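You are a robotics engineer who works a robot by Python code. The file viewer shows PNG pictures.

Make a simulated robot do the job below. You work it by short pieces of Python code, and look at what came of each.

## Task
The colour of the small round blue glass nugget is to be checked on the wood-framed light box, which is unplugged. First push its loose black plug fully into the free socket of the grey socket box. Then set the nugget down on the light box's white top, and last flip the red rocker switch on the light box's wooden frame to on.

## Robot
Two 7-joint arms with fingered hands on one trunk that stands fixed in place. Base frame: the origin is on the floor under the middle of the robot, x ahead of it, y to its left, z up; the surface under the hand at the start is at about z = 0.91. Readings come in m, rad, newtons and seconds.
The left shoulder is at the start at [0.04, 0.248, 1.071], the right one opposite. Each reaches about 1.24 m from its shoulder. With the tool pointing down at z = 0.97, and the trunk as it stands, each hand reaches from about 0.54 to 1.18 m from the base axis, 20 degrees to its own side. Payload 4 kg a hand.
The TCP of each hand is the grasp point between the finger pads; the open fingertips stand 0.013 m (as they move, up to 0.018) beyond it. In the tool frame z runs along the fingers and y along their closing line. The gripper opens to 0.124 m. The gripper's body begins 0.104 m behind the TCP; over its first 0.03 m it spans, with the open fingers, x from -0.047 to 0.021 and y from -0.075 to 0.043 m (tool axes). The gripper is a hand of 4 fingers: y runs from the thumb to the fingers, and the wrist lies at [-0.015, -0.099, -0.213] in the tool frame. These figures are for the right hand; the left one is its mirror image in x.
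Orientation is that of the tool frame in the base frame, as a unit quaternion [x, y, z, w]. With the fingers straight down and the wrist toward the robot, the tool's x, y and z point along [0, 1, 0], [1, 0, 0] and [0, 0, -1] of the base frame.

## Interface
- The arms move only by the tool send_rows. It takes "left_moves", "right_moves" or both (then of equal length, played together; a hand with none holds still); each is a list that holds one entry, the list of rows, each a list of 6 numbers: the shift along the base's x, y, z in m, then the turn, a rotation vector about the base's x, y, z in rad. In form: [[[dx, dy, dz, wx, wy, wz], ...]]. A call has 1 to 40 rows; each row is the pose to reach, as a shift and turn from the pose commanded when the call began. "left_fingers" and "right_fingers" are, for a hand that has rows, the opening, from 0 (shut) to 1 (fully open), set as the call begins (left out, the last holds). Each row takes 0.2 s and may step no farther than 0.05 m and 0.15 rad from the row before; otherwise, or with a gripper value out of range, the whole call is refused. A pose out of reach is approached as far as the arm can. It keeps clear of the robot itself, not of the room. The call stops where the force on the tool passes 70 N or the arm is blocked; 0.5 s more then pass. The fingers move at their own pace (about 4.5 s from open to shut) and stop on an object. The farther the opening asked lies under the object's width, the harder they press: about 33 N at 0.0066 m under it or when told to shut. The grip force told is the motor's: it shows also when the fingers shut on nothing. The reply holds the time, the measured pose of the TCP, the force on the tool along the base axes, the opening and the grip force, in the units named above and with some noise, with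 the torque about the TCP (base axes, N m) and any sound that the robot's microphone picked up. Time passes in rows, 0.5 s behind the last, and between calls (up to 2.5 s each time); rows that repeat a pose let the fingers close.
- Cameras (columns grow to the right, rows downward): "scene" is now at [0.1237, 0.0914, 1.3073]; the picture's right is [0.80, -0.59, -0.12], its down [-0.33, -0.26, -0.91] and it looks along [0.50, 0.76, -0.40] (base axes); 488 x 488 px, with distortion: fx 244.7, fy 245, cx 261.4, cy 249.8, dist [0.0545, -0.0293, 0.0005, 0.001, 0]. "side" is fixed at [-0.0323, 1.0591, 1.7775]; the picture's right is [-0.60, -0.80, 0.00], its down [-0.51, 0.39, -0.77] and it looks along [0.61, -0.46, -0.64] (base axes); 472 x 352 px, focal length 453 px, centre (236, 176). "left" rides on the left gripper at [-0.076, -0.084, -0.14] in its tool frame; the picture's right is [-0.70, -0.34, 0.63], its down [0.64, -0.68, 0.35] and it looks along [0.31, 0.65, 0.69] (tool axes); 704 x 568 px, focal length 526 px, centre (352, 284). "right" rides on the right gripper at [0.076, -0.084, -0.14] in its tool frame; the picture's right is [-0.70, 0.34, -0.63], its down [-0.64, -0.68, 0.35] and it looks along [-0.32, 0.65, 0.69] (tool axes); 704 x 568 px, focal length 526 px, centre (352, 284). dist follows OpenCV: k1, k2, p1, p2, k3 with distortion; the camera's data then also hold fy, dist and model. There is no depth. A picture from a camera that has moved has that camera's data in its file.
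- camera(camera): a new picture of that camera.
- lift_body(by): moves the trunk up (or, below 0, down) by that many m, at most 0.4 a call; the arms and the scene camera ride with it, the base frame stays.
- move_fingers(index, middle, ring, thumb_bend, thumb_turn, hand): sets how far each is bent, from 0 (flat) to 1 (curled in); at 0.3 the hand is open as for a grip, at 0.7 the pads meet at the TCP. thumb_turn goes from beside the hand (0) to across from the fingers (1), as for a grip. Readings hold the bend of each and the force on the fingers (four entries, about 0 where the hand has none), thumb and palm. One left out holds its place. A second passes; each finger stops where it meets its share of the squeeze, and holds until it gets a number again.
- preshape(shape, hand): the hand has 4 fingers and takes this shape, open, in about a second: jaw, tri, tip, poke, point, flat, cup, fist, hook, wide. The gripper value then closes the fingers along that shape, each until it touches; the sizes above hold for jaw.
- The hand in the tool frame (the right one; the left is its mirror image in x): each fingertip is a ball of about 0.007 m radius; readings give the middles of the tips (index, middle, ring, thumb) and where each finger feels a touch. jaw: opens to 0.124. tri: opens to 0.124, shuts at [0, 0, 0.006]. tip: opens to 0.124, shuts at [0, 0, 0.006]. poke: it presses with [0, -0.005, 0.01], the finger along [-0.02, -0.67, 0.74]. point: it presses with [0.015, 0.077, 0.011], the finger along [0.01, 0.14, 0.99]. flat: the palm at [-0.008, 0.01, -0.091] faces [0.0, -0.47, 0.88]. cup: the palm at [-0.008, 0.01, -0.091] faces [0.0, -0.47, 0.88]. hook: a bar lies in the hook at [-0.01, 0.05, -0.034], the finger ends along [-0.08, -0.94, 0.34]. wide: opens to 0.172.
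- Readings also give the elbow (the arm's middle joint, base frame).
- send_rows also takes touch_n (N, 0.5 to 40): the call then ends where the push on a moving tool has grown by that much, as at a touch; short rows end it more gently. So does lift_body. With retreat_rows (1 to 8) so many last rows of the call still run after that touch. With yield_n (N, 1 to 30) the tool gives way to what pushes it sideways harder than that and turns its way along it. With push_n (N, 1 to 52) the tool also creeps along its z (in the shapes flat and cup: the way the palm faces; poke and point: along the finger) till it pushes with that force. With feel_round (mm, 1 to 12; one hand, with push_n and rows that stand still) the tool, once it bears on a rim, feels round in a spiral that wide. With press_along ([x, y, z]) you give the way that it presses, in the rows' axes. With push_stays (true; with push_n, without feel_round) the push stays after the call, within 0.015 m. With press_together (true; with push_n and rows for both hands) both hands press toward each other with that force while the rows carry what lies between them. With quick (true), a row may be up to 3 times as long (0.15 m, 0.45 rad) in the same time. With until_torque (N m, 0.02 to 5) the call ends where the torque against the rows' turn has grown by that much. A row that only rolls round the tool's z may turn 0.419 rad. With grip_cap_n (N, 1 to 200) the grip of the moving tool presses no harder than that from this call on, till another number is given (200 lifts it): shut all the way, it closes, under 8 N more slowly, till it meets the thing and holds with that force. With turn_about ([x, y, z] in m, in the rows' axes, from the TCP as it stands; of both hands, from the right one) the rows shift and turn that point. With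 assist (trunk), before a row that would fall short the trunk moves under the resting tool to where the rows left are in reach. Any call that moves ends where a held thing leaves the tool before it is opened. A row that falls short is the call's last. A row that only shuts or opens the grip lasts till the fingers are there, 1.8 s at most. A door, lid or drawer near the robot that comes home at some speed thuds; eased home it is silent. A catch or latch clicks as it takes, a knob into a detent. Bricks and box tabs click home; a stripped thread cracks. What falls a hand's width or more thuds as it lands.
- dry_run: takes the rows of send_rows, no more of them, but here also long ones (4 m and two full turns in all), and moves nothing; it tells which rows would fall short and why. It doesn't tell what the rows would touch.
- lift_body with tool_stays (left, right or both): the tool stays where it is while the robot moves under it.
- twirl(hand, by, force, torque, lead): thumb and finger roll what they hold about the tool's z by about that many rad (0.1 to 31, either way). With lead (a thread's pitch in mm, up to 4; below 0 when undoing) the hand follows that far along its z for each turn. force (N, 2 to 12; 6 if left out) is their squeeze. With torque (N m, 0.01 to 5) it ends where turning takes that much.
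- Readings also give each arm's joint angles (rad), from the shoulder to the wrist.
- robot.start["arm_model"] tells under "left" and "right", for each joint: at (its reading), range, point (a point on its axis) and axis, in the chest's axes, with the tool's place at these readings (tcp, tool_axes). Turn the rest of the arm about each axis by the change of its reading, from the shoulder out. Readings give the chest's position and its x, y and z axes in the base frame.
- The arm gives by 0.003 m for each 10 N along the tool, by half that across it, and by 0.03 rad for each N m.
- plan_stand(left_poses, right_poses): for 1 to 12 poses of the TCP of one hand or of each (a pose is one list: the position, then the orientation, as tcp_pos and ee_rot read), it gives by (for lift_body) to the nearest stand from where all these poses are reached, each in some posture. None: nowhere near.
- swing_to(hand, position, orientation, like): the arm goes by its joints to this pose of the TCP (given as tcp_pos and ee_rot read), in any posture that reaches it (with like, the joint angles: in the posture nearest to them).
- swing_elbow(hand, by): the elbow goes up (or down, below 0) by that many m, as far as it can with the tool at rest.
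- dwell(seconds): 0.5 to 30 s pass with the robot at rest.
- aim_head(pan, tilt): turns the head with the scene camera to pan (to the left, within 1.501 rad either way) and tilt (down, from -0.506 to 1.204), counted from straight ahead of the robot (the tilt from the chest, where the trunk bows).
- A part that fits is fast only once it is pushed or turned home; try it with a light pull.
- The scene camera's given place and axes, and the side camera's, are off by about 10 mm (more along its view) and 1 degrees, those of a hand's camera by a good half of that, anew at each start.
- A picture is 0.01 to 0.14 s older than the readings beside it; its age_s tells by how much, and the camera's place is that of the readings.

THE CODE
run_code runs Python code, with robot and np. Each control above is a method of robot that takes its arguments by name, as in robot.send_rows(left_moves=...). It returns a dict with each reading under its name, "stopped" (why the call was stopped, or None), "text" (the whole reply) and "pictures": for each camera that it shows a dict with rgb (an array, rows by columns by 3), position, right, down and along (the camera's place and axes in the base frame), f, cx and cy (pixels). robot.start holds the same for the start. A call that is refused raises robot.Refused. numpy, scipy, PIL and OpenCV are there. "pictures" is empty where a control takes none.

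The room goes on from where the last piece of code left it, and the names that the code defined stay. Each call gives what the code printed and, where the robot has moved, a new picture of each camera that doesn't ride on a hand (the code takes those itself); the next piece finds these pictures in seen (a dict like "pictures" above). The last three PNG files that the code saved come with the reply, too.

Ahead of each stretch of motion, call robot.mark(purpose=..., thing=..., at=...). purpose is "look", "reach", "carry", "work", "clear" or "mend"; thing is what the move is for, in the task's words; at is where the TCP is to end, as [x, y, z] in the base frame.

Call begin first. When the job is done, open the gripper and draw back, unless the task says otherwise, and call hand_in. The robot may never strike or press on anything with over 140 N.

Request:
begin()

```text
The code runs in /workdir/runs/start0.
time: 0.0
left_tcp_pos: [0.4917, 0.5921, 1.3083]
left_ee_rot: [0.707, 0.707, -0.001, 0.0]
left_wrist_force: [0.0, 0.1, -0.7]
left_moment: [0.0, -0.03, -0.02]
left_grip_width: 0.1236
left_gripper_force: 0.1
left_shape: jaw
left_bend: [0.3, 0.3, 0.3, 0.3, 0.98]
left_finger forces: [0.1, 0.0, 0.0, 0.1, 0.2, 0.0]
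left_fingertips: [[-0.0076, 0.0684, 0.0045], [0.0088, 0.0691, 0.0051], [0.0259, 0.0701, -0.0005], [0.0009, -0.0687, 0.0013]]
left_joint angles: [0.389, 1.848, 0.508, 1.817, 1.838, -1.593, 0.372]
left_elbow: [0.0321, 0.7429, 1.2327]
right_tcp_pos: [0.7307, 0.0036, 1.2447]
right_ee_rot: [0.708, 0.707, 0.0, 0.0]
right_wrist_force: [0.4, -0.3, 0.1]
right_moment: [0.01, -0.03, 0.02]
right_grip_width: 0.1239
right_gripper_force: 0.1
right_shape: jaw
right_bend: [0.3, 0.3, 0.3, 0.3, 0.98]
right_finger forces: [0.0, 0.1, 0.0, 0.0, 0.0, 0.0]
right_fingertips: [[0.0082, 0.0693, 0.0048], [-0.009, 0.0694, 0.0049], [-0.0267, 0.0696, 0.0001], [-0.0002, -0.0691, 0.001]]
right_joint angles: [1.941, 0.368, -1.066, 1.623, 1.175, -1.908, 1.087]
right_elbow: [0.5211, -0.4024, 1.1963]
trunk travel left (down, up): [-0.233, 0.244]
chest position: [0.0041, 0.003, 1.0741]
chest axes: [[0.9891, -0.0005, -0.1474], [0.0, 1.0, -0.0034], [0.1474, 0.0034, 0.9891]]
head pan, tilt: [0.941, 0.326]
at 0 s; pictures: scene, side
```

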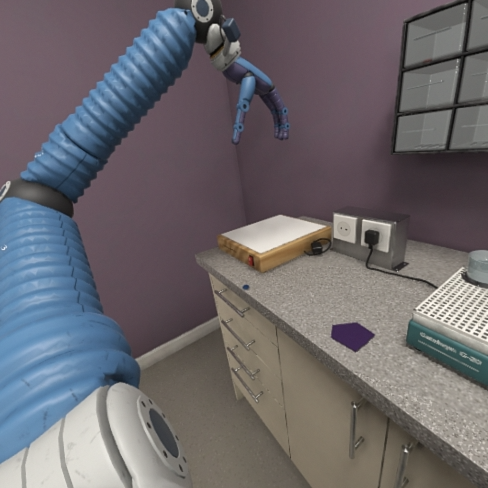

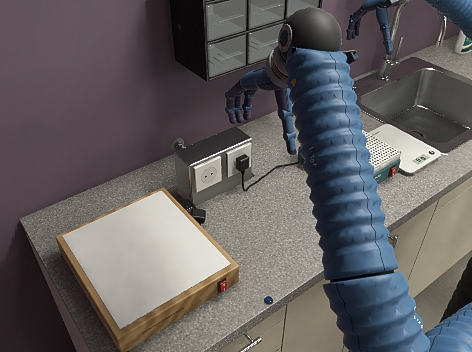

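```python
from PIL import Image
import cv2
print(robot.start.keys())
print(robot.start['arm_model'])
P={}
for c in ['scene','side','left','right']:
    r=robot.camera(camera=c)
    P[c]=r['pictures'][c]
    print(c,{k:v for k,v in P[c].items() if k!='rgb'})
def save(p,name,box=None,s=1):
    im=Image.fromarray(np.asarray(p['rgb']).astype(np.uint8))
    if box: im=im.crop(box)
    im=im.resize((int(im.width*s),int(im.height*s)),Image.BICUBIC)
    im.save(name)
save(P['scene'],'a.png',(190,180,440,320),5)
save(P['side'],'b.png',(40,110,320,352),4)
save(P['left'],'c.png',None,1.5)
```

```text
dict_keys(['stopped', 'text', 'time', 'left_tcp_pos', 'left_ee_rot', 'left_wrist_force', 'left_moment', 'left_grip_width', 'left_gripper_force', 'left_shape', 'left_bend', 'left_finger forces', 'left_fingertips', 'left_joint angles', 'left_elbow', 'right_tcp_pos', 'right_ee_rot', 'right_wrist_force', 'right_moment', 'right_grip_width', 'right_gripper_force', 'right_shape', 'right_bend', 'right_finger forces', 'right_fingertips', 'right_joint angles', 'right_elbow', 'trunk travel left (down, up)', 'chest position', 'chest axes', 'head pan, tilt', 'pictures', 'arm_model'])
{'left': {'at': [0.38868, 1.84865, 0.50719, 1.81759, 1.83783, -1.59296, 0.37106], 'range': [[-1.15192, 2.96706], [-0.40143, 2.56563], [-2.56563, 2.56563], [0.03491, 2.51327], [-2.86234, 2.86234], [-2.00713, 2.00713], [-3.00197, 3.00197]], 'point': [[0.0351, 0.1591, 0.0021], [0.0351, 0.2444, 0.0023], [0.0186, 0.3943, 0.0424], [0.0032, 0.739, 0.1638], [0.1027, 0.7156, 0.2842], [0.3101, 0.5961, 0.506], [0.3495, 0.5964, 0.4676]], 'axis': [[0.0005, -1.0, -0.0034], [0.9238, -0.0008, 0.3828], [0.1055, -0.9607, -0.2567], [0.7704, 0.2422, -0.5898], [-0.6355, 0.3661, -0.6798], [-0.2527, -0.9306, -0.2649], [-0.7153, -0.0047, 0.6988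]], 'slides': [False, False, False, False, False, False, False], 'tcp': [0.4402, 0.5824, 0.3101], 'tool_axes': [[-0.0007, 1.0, 0.006], [0.9886, -0.0002, 0.1507], [0.1507, 0.0061, -0.9886]]}, 'right': {'at': [1.94098, 0.36844, -1.06657, 1.62368, 1.17408, -1.90695, 1.08804], 'range': [[-1.15192, 2.96706], [-0.40143, 2.56563], [-2.56563, 2.56563], [0.03491, 2.51327], [-2.86234, 2.86234], [-2.00713, 2.00713], [-3.00197, 3.00197]], 'point': [[0.0353, -0.1664, 0.001], [0.0353, -0.2517, 0.0007], [0.1708, -0.308, 0.0537], [0.4912, -0.4096, 0.1982], [0.5339, -0.2932, 0.2961], [0.5568, -0.0214, 0.4753], [0.5961, -0.0212, 0.4368]], 'axis': [[0.0005, -1.0, -0.0034], [0.3658, 0.0033, -0.9307], [0.8684, -0.3609, 0.34], [-0.482, -0.4535, 0.7497], [0.0702, 0.8329, 0.549], [0.6193, -0.4678, 0.6306], [0.7151, 0.0045, -0.699]], 'slides': [False, False, False, False, False, False, False], 'tcp': [0.6868, -0.0052, 0.2795], 'tool_axes': [[-0.0003, 1.0, 0.0061], [0.9886, -0.0006, 0.1504], [0.1504, 0.0061, -0.9886]]}}
scene {'position': array([0.1237, 0.0914, 1.3073]), 'right': array([ 0.7995, -0.5891, -0.1172]), 'down': array([-0.3268, -0.2629, -0.9078]), 'along': array([ 0.504 ,  0.7641, -0.4027]), 'f': 244.7, 'cx': 261.4, 'cy': 249.8, 'fy': 245.0, 'dist': array([ 0.0545, -0.0293,  0.0005,  0.001 ,  0.    ]), 'model': 'radial', 'age_s': 0.041}
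side {'position': array([-0.0323,  1.0591,  1.7775]), 'right': array([-0.6032, -0.7976,  0.    ]), 'down': array([-0.509 ,  0.385 , -0.7699]), 'along': array([ 0.614 , -0.4644, -0.6382]), 'f': 453.0, 'cx': 236.0, 'cy': 176.0, 'age_s': 0.043}
left {'position': array([0.4082, 0.5149, 1.4468]), 'right': array([-0.3375, -0.6969, -0.6328]), 'down': array([-0.6818,  0.6445, -0.3461]), 'along': array([ 0.649 ,  0.3146, -0.6927]), 'f': 526.4, 'cx': 352.0, 'cy': 284.0, 'age_s': 0.029}
right {'position': array([0.6473, 0.0796, 1.3847]), 'right': array([ 0.3371, -0.6963,  0.6336]), 'down': array([-0.6821, -0.6445, -0.3454]), 'along': array([ 0.6489, -0.3157, -0.6922]), 'f': 526.4, 'cx': 352.0, 'cy': 284.0, 'age_s': 0.024}
at 0 s; pictures: a.png, b.png, c.png
```

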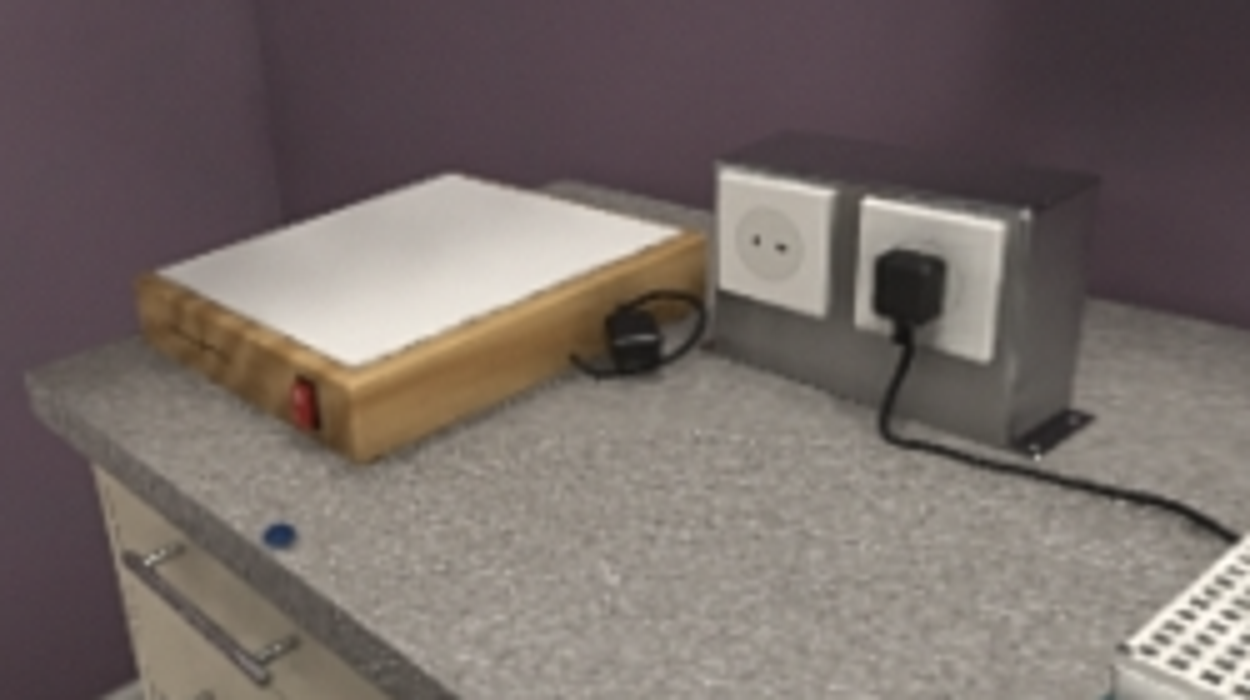

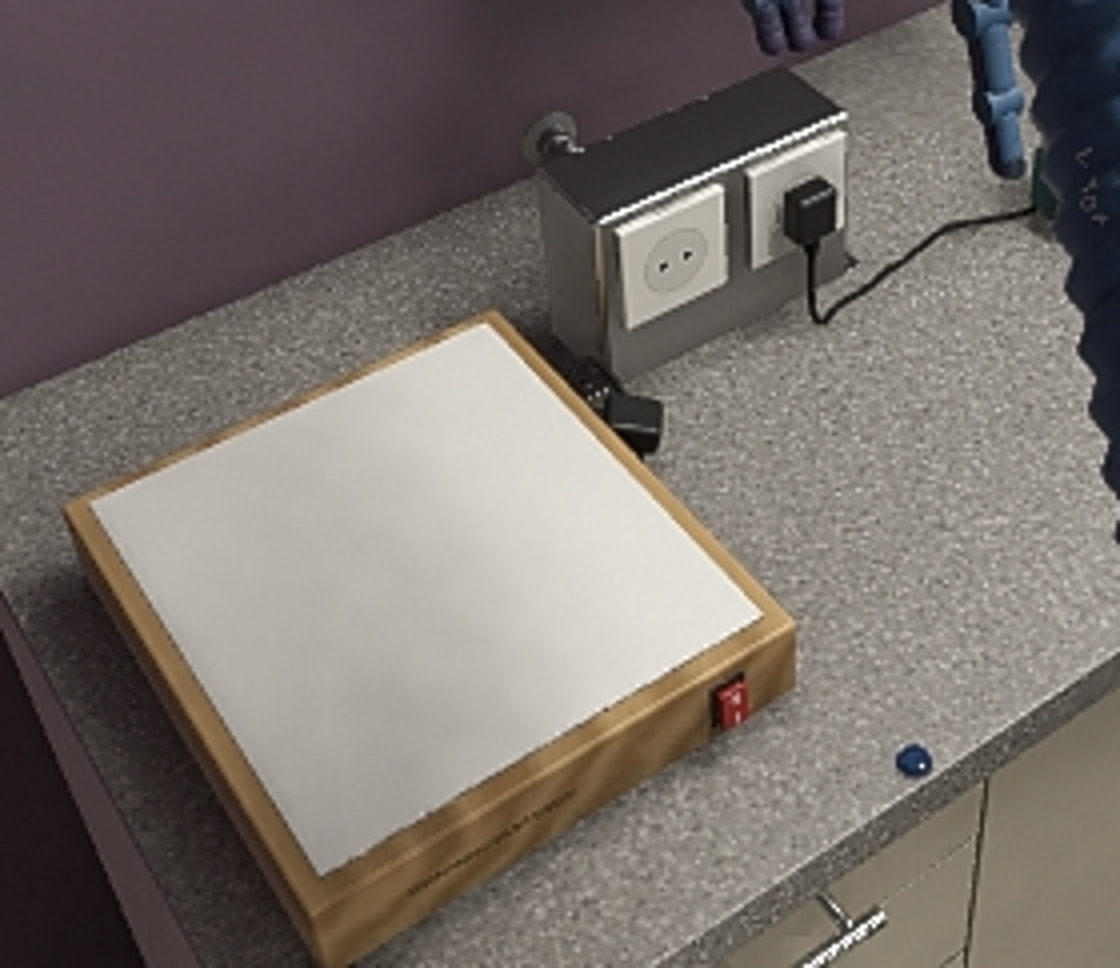

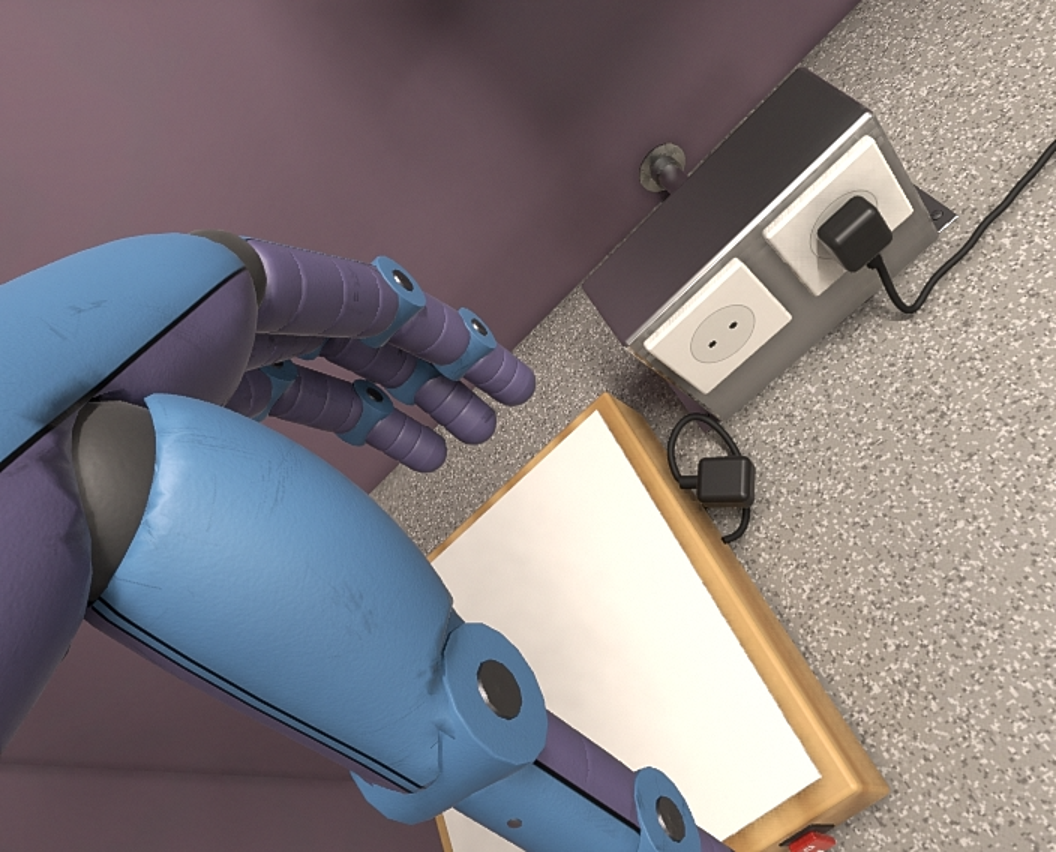

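```python
def avg(c,n=6):
    ims=[]
    for i in range(n):
        p=robot.camera(camera=c)['pictures'][c]
        ims.append(np.asarray(p['rgb']).astype(float))
    p=dict(p); p['rgb']=np.mean(ims,0)
    return p
for c in ['scene','side','left']:
    P[c]=avg(c,8)
def saveg(p,name,box=None,s=1,g=0.6):
    a=(255*(np.asarray(p['rgb'])/255.)**g)
    save({'rgb':a},name,box,s)
saveg(P['scene'],'a.png',(295,228,345,268),22)
saveg(P['side'],'b.png',(170,188,220,233),22)
saveg(P['left'],'c.png',(425,260,535,375),9)
```

```text
at 0 s; pictures: a.png, b.png, c.png
```

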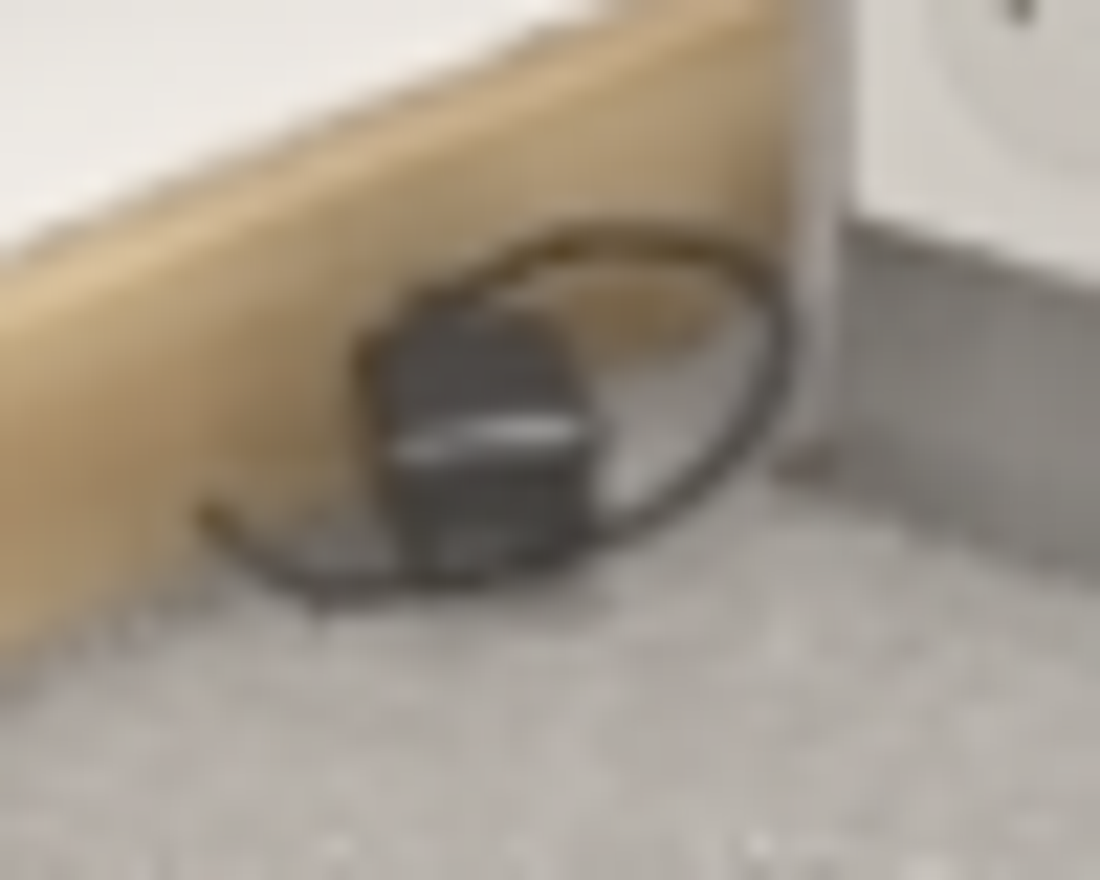

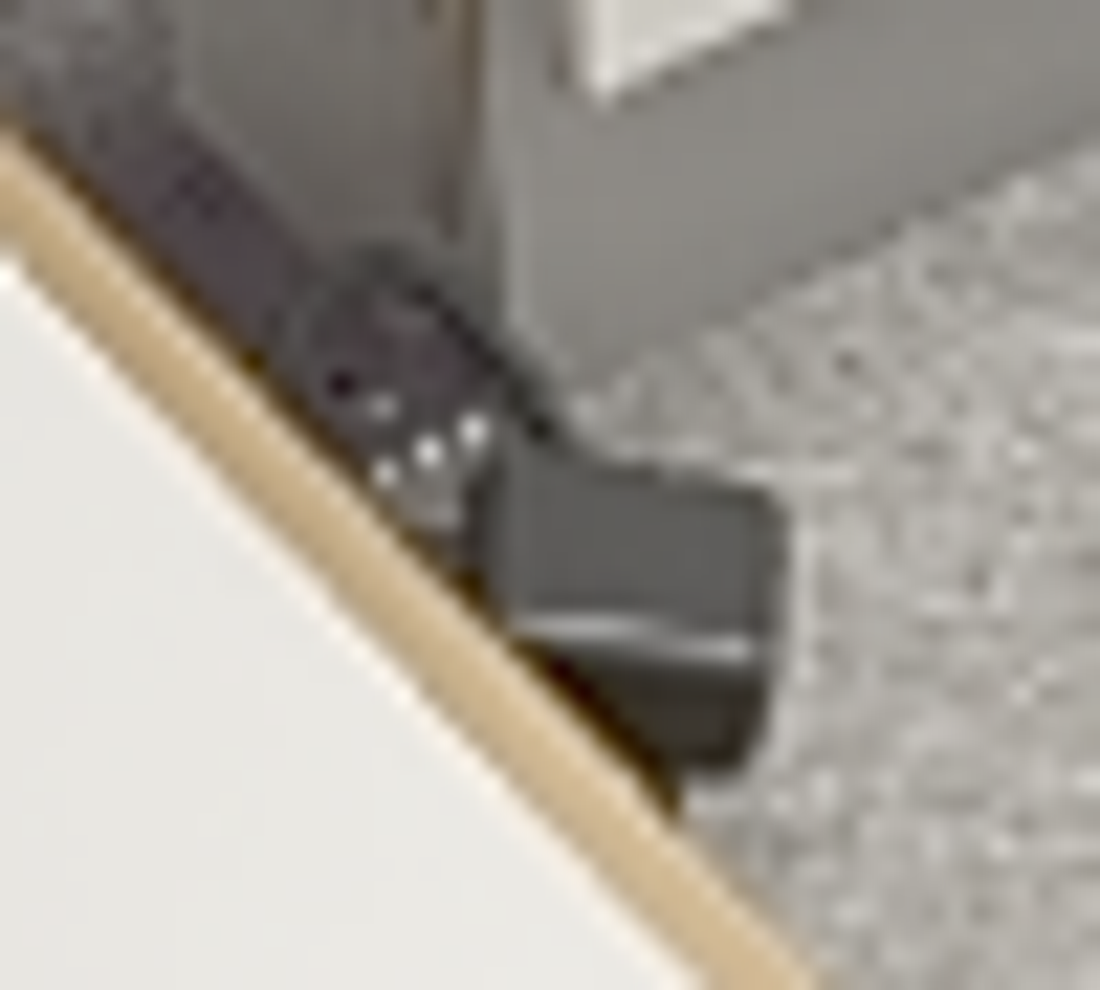

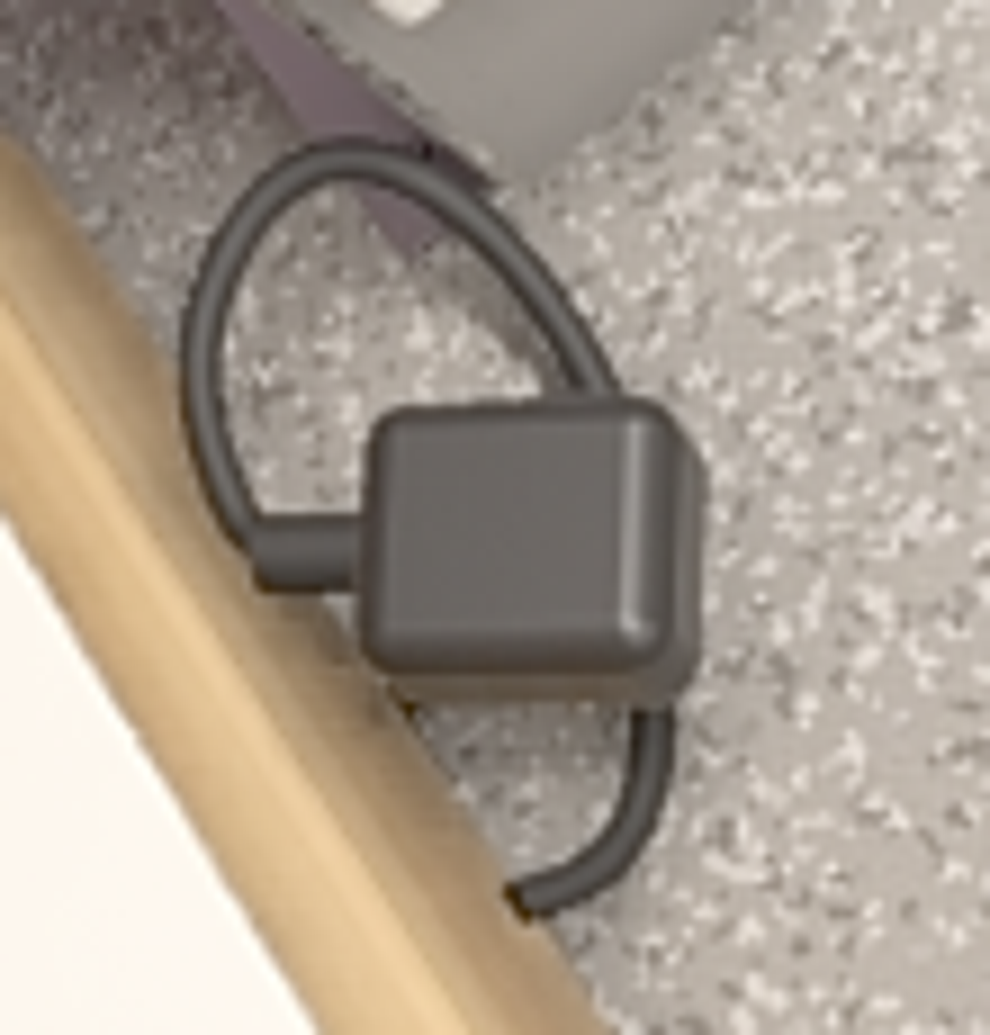

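```python
saveg(P['scene'],'a.png',(325,200,415,280),12,0.8)
saveg(P['side'],'b.png',(170,120,260,210),12,0.8)
saveg(P['left'],'c.png',(410,70,640,290),5,0.8)
```

```text
at 0 s; pictures: a.png, b.png, c.png
```

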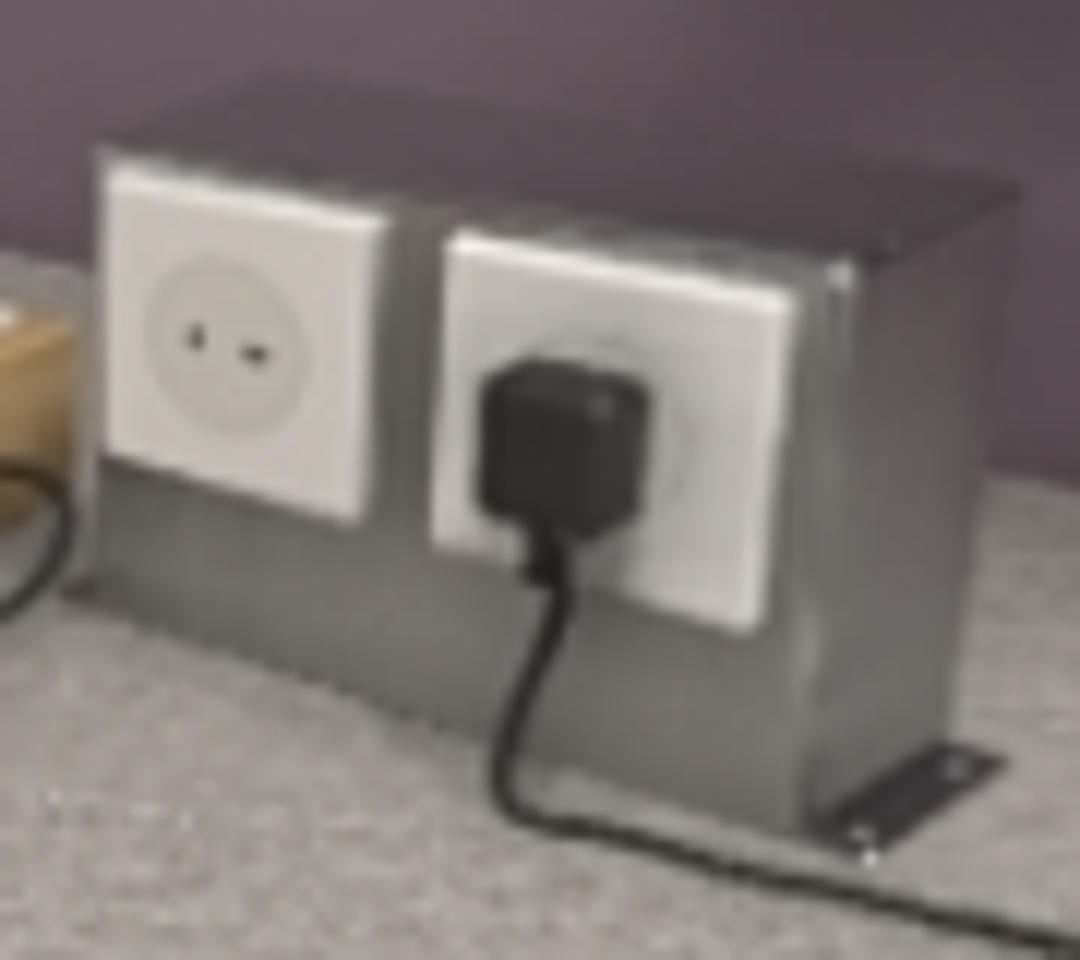

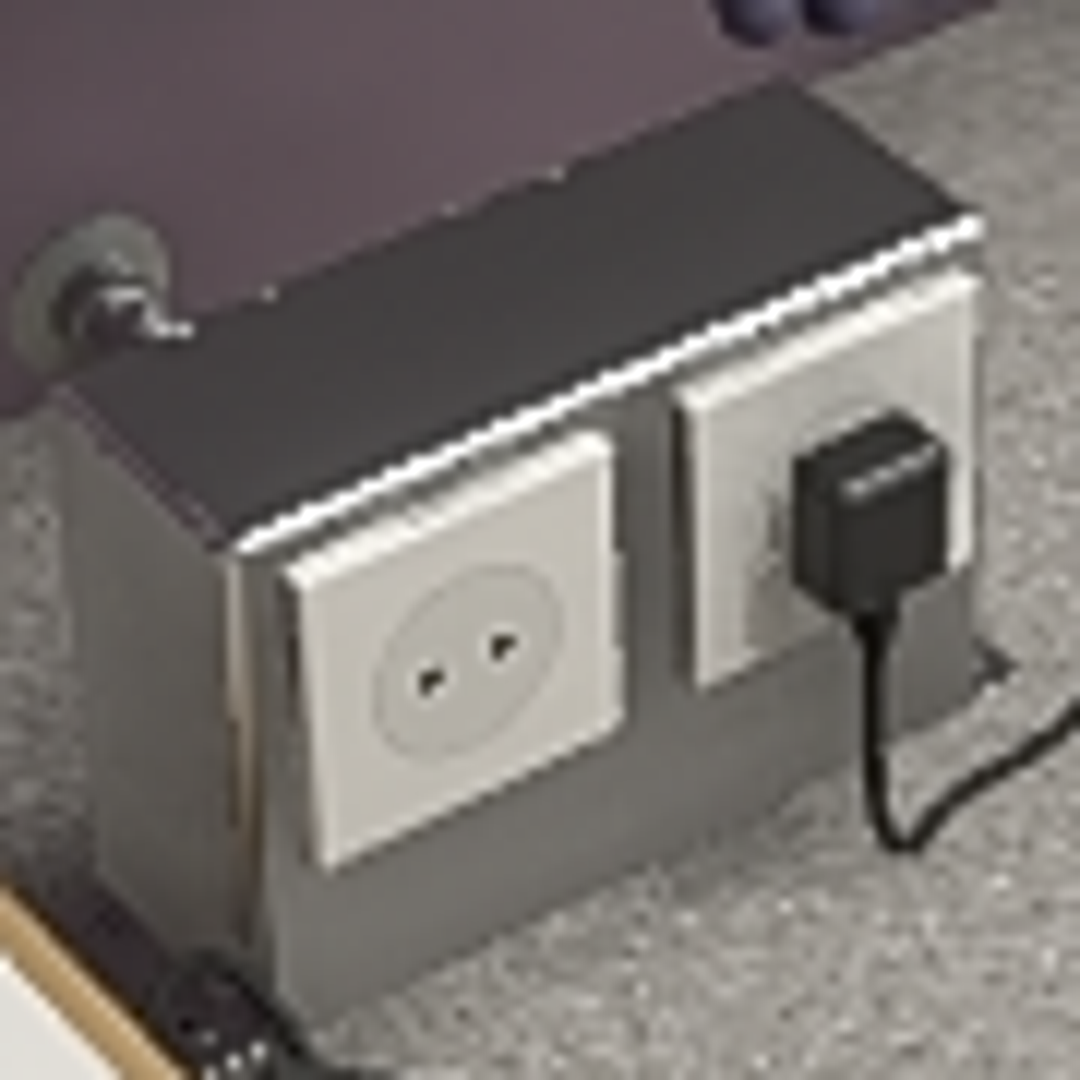

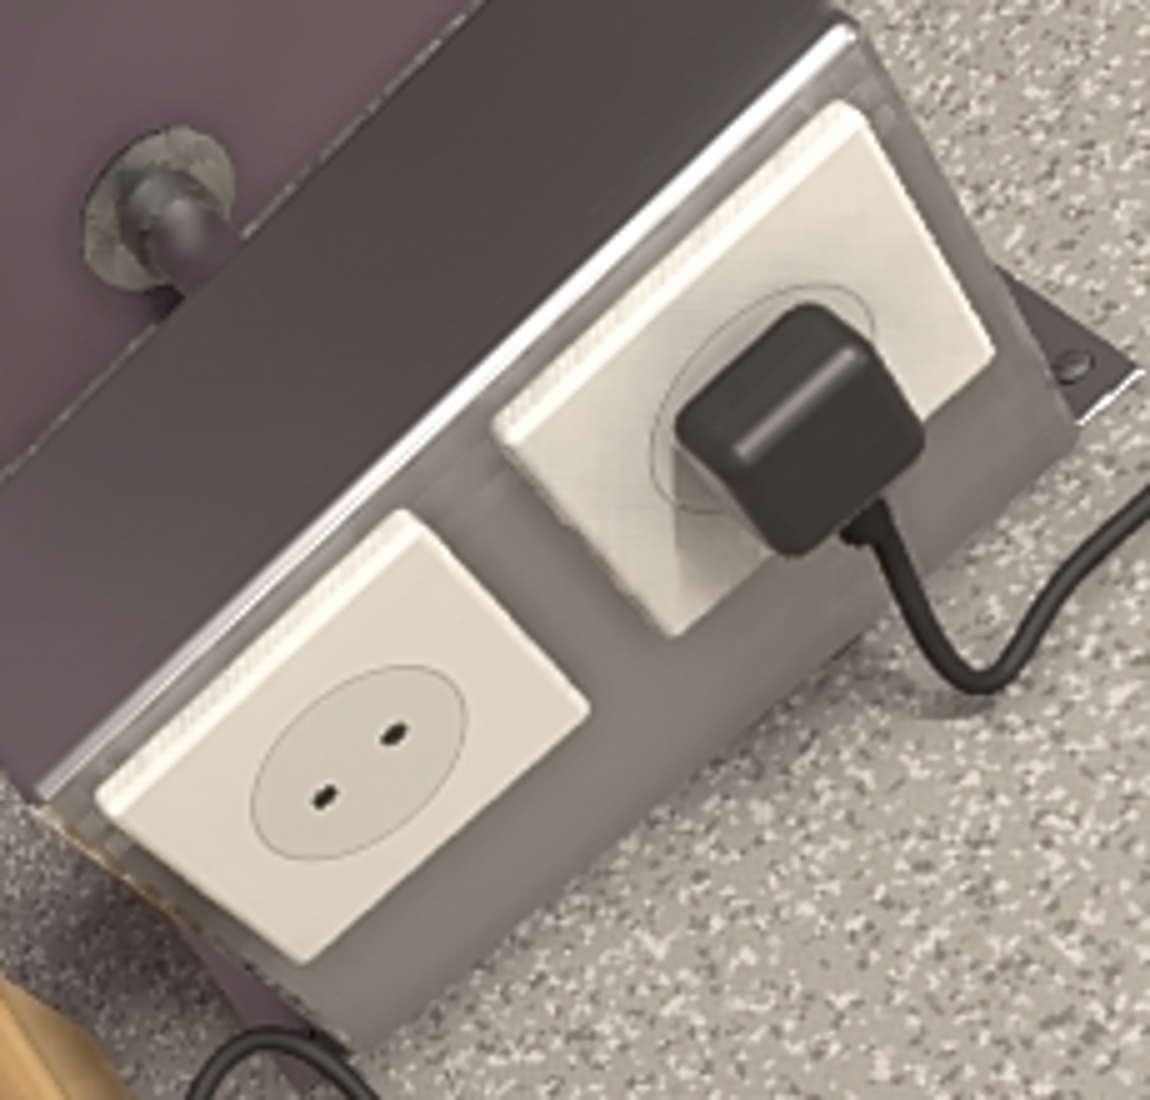

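```python
saveg(P['scene'],'a.png',(210,205,340,300),9,0.8)
saveg(P['scene'],'b.png',(215,70,305,155),11,0.6)
saveg(P['side'],'c.png',(210,70,320,170),10,0.6)
```

```text
at 0 s; pictures: a.png, b.png, c.png
```

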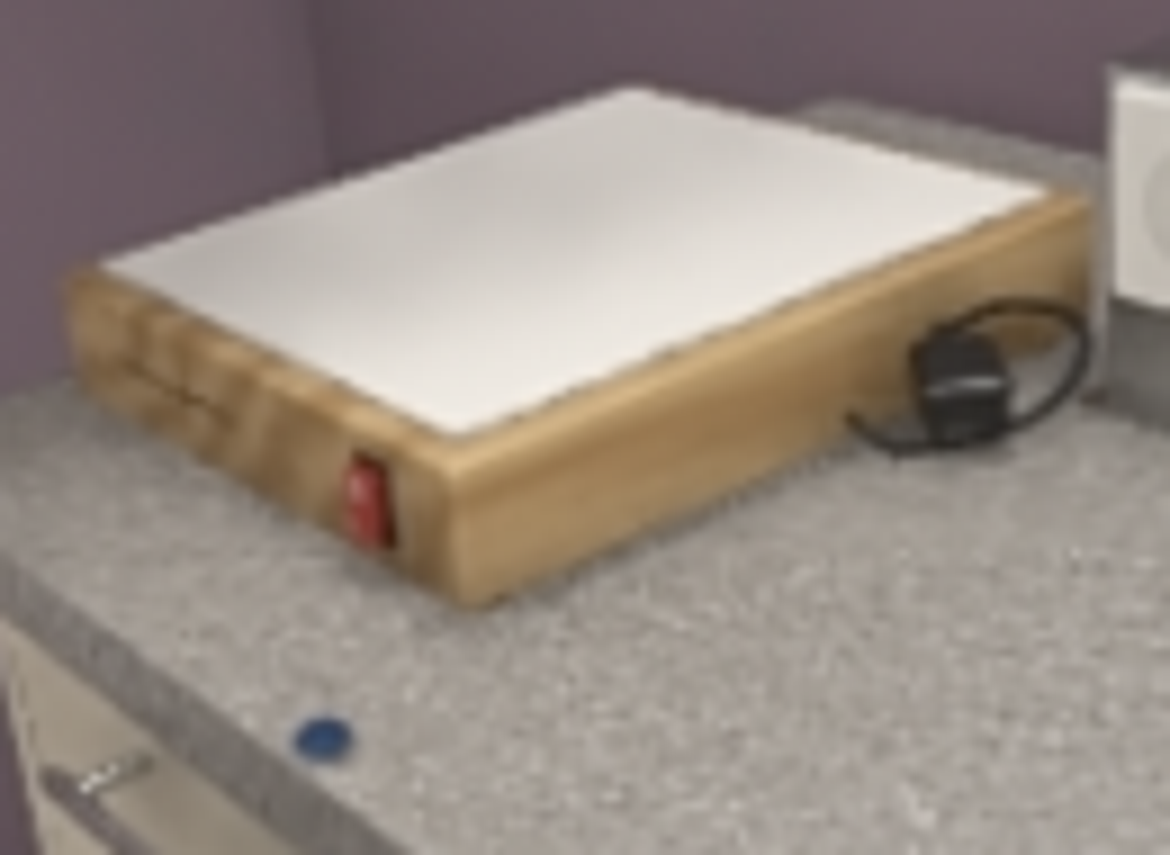

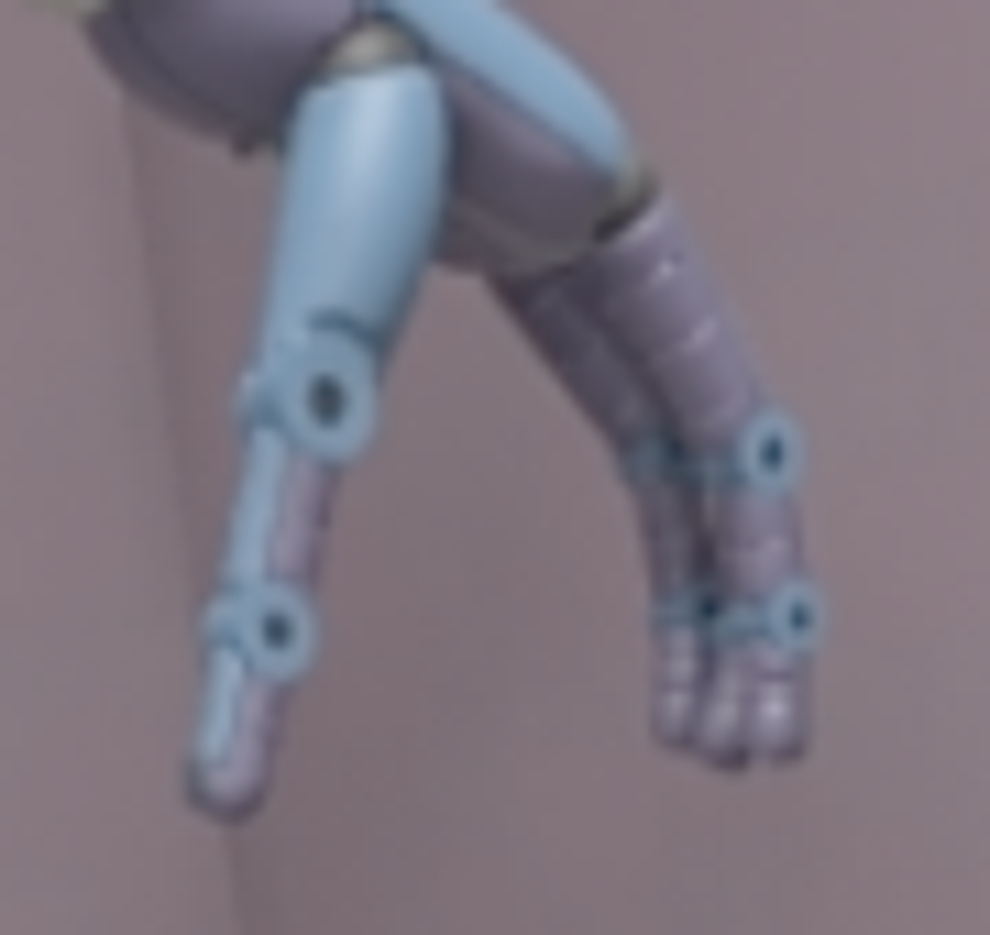

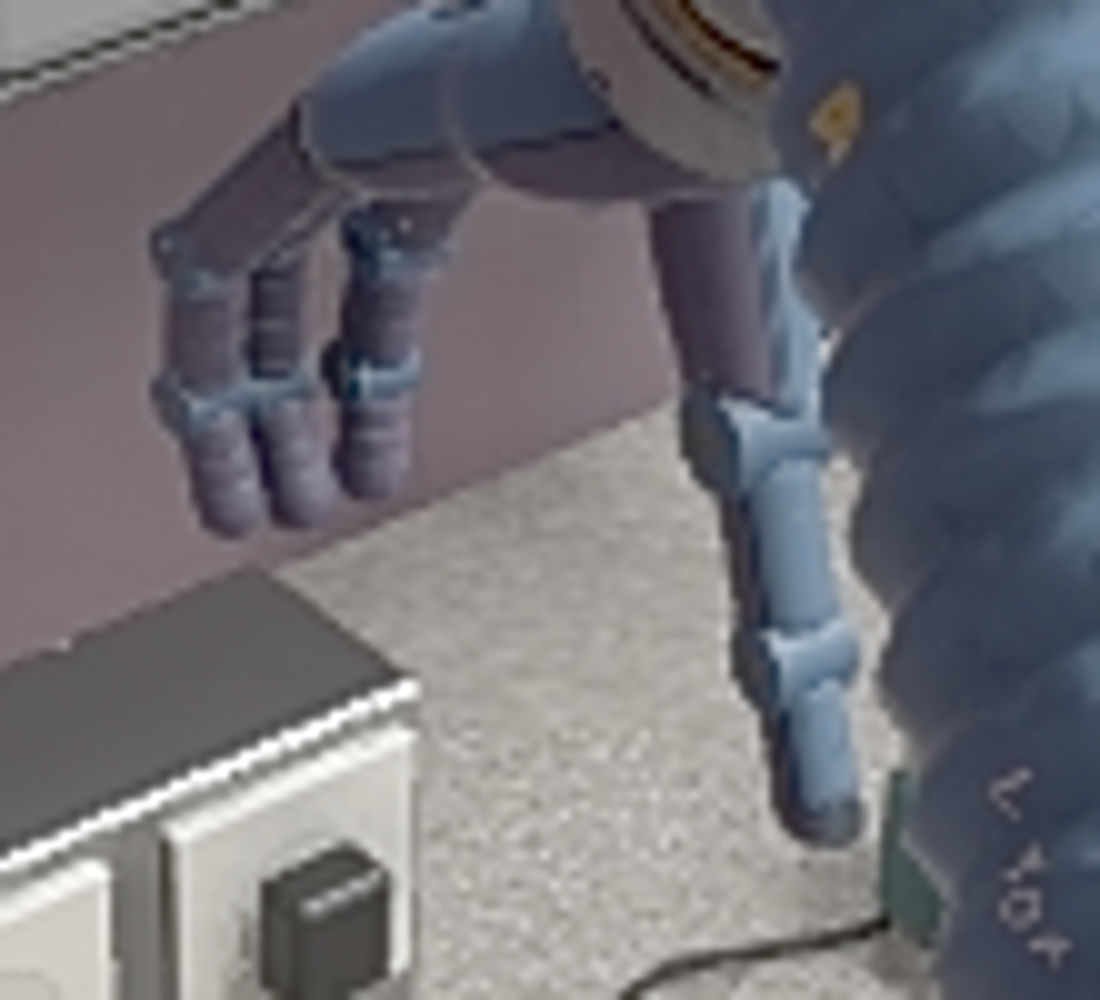

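```python
from scipy.spatial.transform import Rotation as Rot
from scipy.optimize import least_squares
np.set_printoptions(precision=4,suppress=True,linewidth=150)
def camR(p): 
    M=np.array([p['right'],p['down'],p['along']]).T
    return Rot.from_matrix(M).as_matrix()
def proj(p,X,d=None):
    R=camR(p); t=np.array(p['position'],float)
    if d is not None:
        t=t+R@d[:3]; R=R@Rot.from_rotvec(d[3:]).as_matrix()
    Xc=(np.atleast_2d(X)-t)@R
    x=Xc[:,0]/Xc[:,2]; y=Xc[:,1]/Xc[:,2]
    if 'dist' in p:
        k1,k2,p1,p2,k3=p['dist']; r2=x*x+y*y; k=1+k1*r2+k2*r2*r2+k3*r2**3
        x,y=x*k+2*p1*x*y+p2*(r2+2*x*x), y*k+p1*(r2+2*y*y)+2*p2*x*y
    o=np.stack([p['f']*x+p['cx'],p.get('fy',p['f'])*y+p['cy']],1)
    return o[0] if np.ndim(X)==1 else o
def ray(p,uv,d=None):
    R=camR(p); t=np.array(p['position'],float)
    if d is not None:
        t=t+R@d[:3]; R=R@Rot.from_rotvec(d[3:]).as_matrix()
    K=np.array([[p['f'],0,p['cx']],[0,p.get('fy',p['f']),p['cy']],[0,0,1.]])
    xy=cv2.undistortPoints(np.array([[uv]],float),K,np.array(p.get('dist',np.zeros(5)),float))[0,0]
    v=R@np.array([xy[0],xy[1],1]); return t,v/np.linalg.norm(v)
def tri(rays):
    A=np.zeros((3,3));b=np.zeros(3)
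    for t,v in rays:
        M=np.eye(3)-np.outer(v,v);A+=M;b+=M@t
    X=np.linalg.solve(A,b)
    return X,[round(1000*np.linalg.norm(np.cross(X-t,v)),1) for t,v in rays]
def onz(p,uv,z,d=None):
    t,v=ray(p,uv,d); return t+v*(z-t[2])/v[2]
def cr(x0,y0,s): return lambda X,Y:(x0+X/s,y0+Y/s)
sA=cr(325,200,12); dA=cr(170,120,12); lA=cr(410,70,5)
sB=cr(210,205,9); dB=cr(40,110,4); lB=cr(0,0,1.5)
sC=cr(215,70,11); dC=cr(210,70,10)
sP=cr(295,228,22); dP=cr(170,188,22); lP=cr(425,260,9)
obs={
'h1':{'scene':sA(195,338),'side':dA(431,680),'left':lA(324,797)},
'h2':{'scene':sA(256,354),'side':dA(502,645),'left':lA(393,734)},
'p1bl':{'scene':sA(104,452),'side':dA(326,871),'left':lA(302,967)},
'p1br':{'scene':sA(357,524),'side':dA(626,716),'left':lA(593,710)},
'p2bl':{'scene':sA(430,543),'side':dA(703,690),'left':lA(676,640)},
'p2br':{'scene':sA(752,636),'left':lA(997,356)},
'A':{'scene':sB(633,85),'side':dB(90,503)},
'B':{'scene':sB(1058,189),'side':dB(486,323),'left':lB(598,409)},
'C':{'scene':sB(451,436),'side':dB(764,616),'left':lB(821,776)},
'D':{'scene':sB(98,266),'side':dB(322,878)},
'nug':{'scene':sB(323,739),'side':dB(913,761)},
'sw':{'scene':sB(366,503),'side':dB(734,705)},
'cord':{'scene':sP(203,515),'left':lP(515,903)},
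'foot':{'scene':sA(872,858),'side':dA(1018,668),'left':lA(1143,372)},
}
S=robot.start
def toolT(r,h='left'): return np.array(r[h+'_tcp_pos']),Rot.from_quat(r[h+'_ee_rot']).as_matrix()
t0,R0=toolT(S); tips=np.array(S['left_fingertips'])@R0.T+t0
known=[(tips[3],'scene',sC(228,783)),(tips[0],'scene',sC(777,732)),(tips[1],'scene',sC(727,742)),(tips[2],'scene',sC(682,722)),
(tips[3],'side',dC(822,808)),(tips[0],'side',dC(372,466)),(tips[1],'side',dC(301,496)),(tips[2],'side',dC(231,505)),
(tips[0],'left',lB(512,382)),(tips[1],'left',lB(473,421)),(tips[2],'left',lB(425,449))]
for X,c,uv in known: print(c,proj(P[c],X),uv)
```

```text
scene [235.4823 143.6346] (235.72727272727272, 141.1818181818182)
scene [285.7597 138.5507] (285.6363636363636, 136.54545454545456)
scene [281.5801 139.3631] (281.0909090909091, 137.45454545454544)
scene [277.278 137.43 ] (277.0, 135.63636363636363)
side [291.2478 148.0997] (292.2, 150.8)
side [246.8294 114.9406] (247.2, 116.6)
side [239.9608 117.7846] (240.1, 119.6)
side [232.5793 117.9842] (233.1, 120.5)
left [329.8844 261.9753] (341.3333333333333, 254.66666666666666)
left [304.1855 286.6145] (315.3333333333333, 280.6666666666667)
left [268.1561 306.0207] (283.3333333333333, 299.3333333333333)
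at 0 s; pictures: none, as the robot has not moved
```

```python
names=list(obs); cams=['scene','side','left']
X0=np.array([tri([ray(P[c],uv) for c,uv in obs[n].items()])[0] for n in names])
sig={'scene':[.006,.006,.012,.012,.012,.012],'side':[.006,.006,.012,.012,.012,.012],'left':[.0035,.0035,.006,.007,.007,.007]}
def res(x):
    D={c:x[6*i:6*i+6] for i,c in enumerate(cams)}; X=dict(zip(names,x[18:].reshape(-1,3)))
    r=[]
    for n in names:
        for c,uv in obs[n].items(): r+=list((proj(P[c],X[n],D[c])-uv)/(0.4 if n not in('sw','foot') else 1))
    for Xk,c,uv in known: r+=list((proj(P[c],Xk,D[c])-uv)/(2 if c=='left' else .6))
    for c in cams: r+=list(D[c]/sig[c])
    for n in 'BCD': r.append((X[n][2]-X['A'][2])/.0005)
    for n in ['p1br','p2bl','p2br']: r.append((X[n][2]-X['p1bl'][2])/.0005)
    r.append((X['h1'][2]-X['h2'][2])/.0003)
    return np.array(r)
sol=least_squares(res,np.r_[np.zeros(18),X0.ravel()])
D={c:sol.x[6*i:6*i+6] for i,c in enumerate(cams)}; X=dict(zip(names,sol.x[18:].reshape(-1,3)))
print(sol.cost,len(sol.fun),D)
for n in names: print(n,X[n],[np.round(proj(P[c],X[n],D[c])-uv,1) for c,uv in obs[n].items()])
print(np.linalg.norm(X['h1']-X['h2']),np.linalg.norm(X['p1bl']-X['p1br']))
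v=X['p1bl']-X['p2br'];print('socket yaw',np.degrees(np.arctan2(-v[0],v[1])))
for a,b in['AB','DC']: v=X[a]-X[b];print(np.linalg.norm(v),np.degrees(np.arctan2(-v[0],v[1])))
for a,b in['BC','AD']: v=X[a]-X[b];print(np.linalg.norm(v),np.degrees(np.arctan2(v[1],v[0])))
print('plug',tri([ray(P['scene'],sP(480,445),D['scene']),ray(P['side'],dP(625,610),D['side']),ray(P['left'],lP(535,553),D['left'])]))
print('relief',tri([ray(P['scene'],sP(435,305),D['scene']),ray(P['left'],lP(255,553),D['left'])]))
print('loop',tri([ray(P['scene'],sP(765,290),D['scene']),ray(P['left'],lP(330,160),D['left'])]))
```

```text
15.873866665173804 119 {'scene': array([ 0.004 ,  0.0004, -0.0049, -0.0099, -0.0024, -0.0086]), 'side': array([ 0.0015, -0.0038,  0.008 ,  0.0012, -0.002 , -0.0034]), 'left': array([-0.004 ,  0.0048, -0.0101,  0.0082, -0.0031,  0.0077])}
h1 [0.7557 0.5633 1.0134] [array([0.2, 0.1]), array([ 0.1, -0.2]), array([-0.1,  0.1])]
h2 [0.7559 0.5443 1.0134] [array([0.1, 0. ]), array([ 0.1, -0.1]), array([-0. ,  0.1])]
p1bl [0.7558 0.5943 0.9735] [array([-0.2, -0.2]), array([-0.2, -0.1]), array([ 0.1, -0. ])]
p1br [0.7564 0.5121 0.9736] [array([ 0.2, -0.2]), array([-0.2,  0.7]), array([ 0.1, -0.1])]
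p2bl [0.7558 0.4905 0.9736] [array([0.1, 0.1]), array([-0.2, -0. ]), array([0. , 0.1])]
p2br [0.7569 0.4094 0.9733] [array([-0.4, -0.2]), array([ 0. , -0.2])]
A [0.8092 0.9384 0.9815] [array([0.1, 0.1]), array([-0.,  0.])]
B [0.8108 0.6693 0.9814] [array([-0.6,  0.3]), array([ 0.1, -0.3]), array([-0.1, -0.1])]
C [0.5008 0.6688 0.9816] [array([0.4, 0.4]), array([0.3, 0.1]), array([-0.2,  0.1])]
D [0.5    0.9379 0.9815] [array([-0. , -0.2]), array([0., 0.])]
nug [0.4119 0.6324 0.9171] [array([-0.1,  0.1]), array([-0. , -0.1])]
sw [0.4819 0.7045 0.9509] [array([-0.2,  0.2]), array([-0.1, -0.1])]
cord [0.6766 0.6552 0.9306] [array([ 0.2, -0.1]), array([0. , 0.1])]
foot [0.7699 0.382  0.9169] [array([-0.3,  0.3]), array([0.4, 0. ]), array([-0.2, -0.1])]
0.018930341614432557 0.08219982952536331
socket yaw 0.35464192069862366
0.26910554820282606 0.3421713504082705
0.269067205562083 0.17702489209733174
0.31003335065709414 0.08748811450896862
0.30925756311724273 0.09416547169822202
plug (array([0.706 , 0.6245, 0.9425]), [np.float64(1.0), np.float64(1.2), np.float64(1.1)])
relief (array([0.727 , 0.6533, 0.9505]), [np.float64(0.1), np.float64(0.1)])
loop (array([0.7646, 0.6166, 0.9509]), [np.float64(0.7), np.float64(0.7)])
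at 0 s; pictures: none, as the robot has not moved
```

```python
import itertools
from scipy.spatial import ConvexHull
SG=np.array(list(itertools.product([-1,1],repeat=3)),float)
def fib(n=200):
    i=np.arange(n)+.5; ph=np.arccos(1-2*i/n); th=np.pi*(1+5**.5)*i
    return np.stack([np.cos(th)*np.sin(ph),np.sin(th)*np.sin(ph),np.cos(ph)],1)
SP=fib(300)
def rbox(c,R,h,r): return ((SG*(np.array(h)-r))[:,None,:]+r*SP[None]).reshape(-1,3)@R.T+c
def sild(p,d,pts,uv):
    H=ConvexHull(proj(p,pts,d)); return (np.array(uv)@H.equations[:,:2].T+H.equations[:,2]).max(1)
# plug frame: x along pins, y across pins, z away from cord
sil1={'left':[lP(*q) for q in [(420,403),(500,400),(560,397),(660,405),(690,440),(708,490),(705,560),(700,650),(688,690),(600,703),(500,703),(385,680),(361,640),(365,480),(374,425)]],
'side':[dP(*q) for q in [(620,465),(700,478),(770,492),(790,530),(785,620),(770,700),(750,762),(700,780),(475,480),(465,540)]],
'scene':[sP(*q) for q in [(355,350),(365,420),(385,500),(402,560),(600,440),(598,500),(575,360),(540,320)]]}
sil2={'left':[lA(*q) for q in [(676,428),(700,390),(750,342),(805,303),(835,316),(868,345),(900,393),(924,438),(900,472),(830,533),(793,556),(760,530),(725,490),(690,455)]],
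'side':[dA(*q) for q in [(795,465),(840,435),(893,412),(925,430),(947,470),(948,550),(920,588),(845,615),(797,580),(794,520)]],
'scene':[sA(*q) for q in [(481,390),(478,450),(478,500),(530,360),(590,366),(643,385),(645,450),(636,515),(585,540)]]}
def plugR(yaw,tilt,roll=0):
    # pins down, cord toward heading yaw, raised by tilt
    B=np.array([[0,0,-1],[0,-1,0],[-1,0,0.]]).T
    return Rot.from_euler('ZYX',[yaw,-tilt,roll]).as_matrix()@B
def res2(x):
    h=x[:3];r=x[3];o=[]
    p1=rbox(x[4:7],plugR(*x[7:10]),h,r); p2=rbox(x[10:13],np.eye(3),h,r)
    for c in cams:
        w=2 if c=='left' else 1
        o+=list(w*sild(P[c],D[c],p1,sil1[c]))+list(w*sild(P[c],D[c],p2,sil2[c]))
    return np.array(o)
print(np.linalg.det(plugR(0,0)))
for tl in [0,.3,.6]:
  for ro in [0,1.57]:
    s2=least_squares(res2,[.012,.018,.018,.004,.706,.6245,.94,.9,tl,ro,.744,.45,1.013],x_scale=[.001]*7+[.05]*3+[.001]*3,diff_step=None)
    print(round(s2.cost,2),s2.x[:7],np.degrees(s2.x[7:10]),s2.x[10:])
```

```text
1.0
7.23 [0.0114 0.0168 0.0193 0.0049 0.7052 0.6254 0.9444] [53.6547 13.9625  5.5053] [0.7443 0.45   1.0136]
13.5 [0.0116 0.0169 0.0198 0.0058 0.705  0.6252 0.9447] [ 54.1262  21.868  132.0207] [0.7442 0.45   1.0137]
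7.23 [0.0114 0.0168 0.0193 0.0049 0.7052 0.6254 0.9444] [53.6547 13.9624  5.5057] [0.7443 0.45   1.0136]
13.35 [0.0115 0.0169 0.0199 0.0059 0.7052 0.6253 0.9444] [ 54.4106  22.8533 137.4605] [0.7442 0.45   1.0137]
18.98 [0.0118 0.0171 0.019  0.0054 0.7042 0.625  0.9463] [ 61.34    46.8459 -11.35  ] [0.7444 0.4499 1.0135]
8.59 [0.0113 0.0167 0.0191 0.0045 0.7046 0.6252 0.9455] [ 65.7273  38.9615 133.5024] [0.7443 0.45   1.0136]
at 0 s; pictures: none, as the robot has not moved
```

```python
from PIL import ImageDraw
s2=least_squares(res2,[.012,.018,.018,.004,.706,.6245,.94,.9,.3,0,.744,.45,1.013],x_scale=[.001]*7+[.05]*3+[.001]*3)
def plug_lines(c,R,h):
    C=(SG*h)@R.T+c; L=[]
    for i in range(8):
        for j in range(i):
            if np.sum(SG[i]!=SG[j])==1: L.append((C[i],C[j],'lime'))
    for s in(-1,1): L.append((c+R@[h[0],s*.0095,0],c+R@[h[0]+.019,s*.0095,0],'red'))
    L.append((c+R@[0,0,-h[2]],c+R@[0,0,-h[2]-.015],'cyan'))
    return L
def over(p,d,name,box,s,L,g=.6):
    a=(255*(np.asarray(p['rgb'])/255.)**g).astype(np.uint8)
    im=Image.fromarray(a).crop(box); im=im.resize((int(im.width*s),int(im.height*s)),Image.BICUBIC)
    dr=ImageDraw.Draw(im)
    for A,B,col in L:
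        q=(proj(p,np.array([A,B]),d)-box[:2])*s; dr.line([tuple(q[0]),tuple(q[1])],fill=col,width=1)
    im.save(name)
L=plug_lines(s2.x[4:7],plugR(*s2.x[7:10]),s2.x[:3])
over(P['scene'],D['scene'],'a.png',(295,228,345,268),22,L)
over(P['side'],D['side'],'b.png',(170,188,220,233),22,L)
over(P['left'],D['left'],'c.png',(425,260,535,375),9,L)
```

```text
at 0 s; pictures: a.png, b.png, c.png
```

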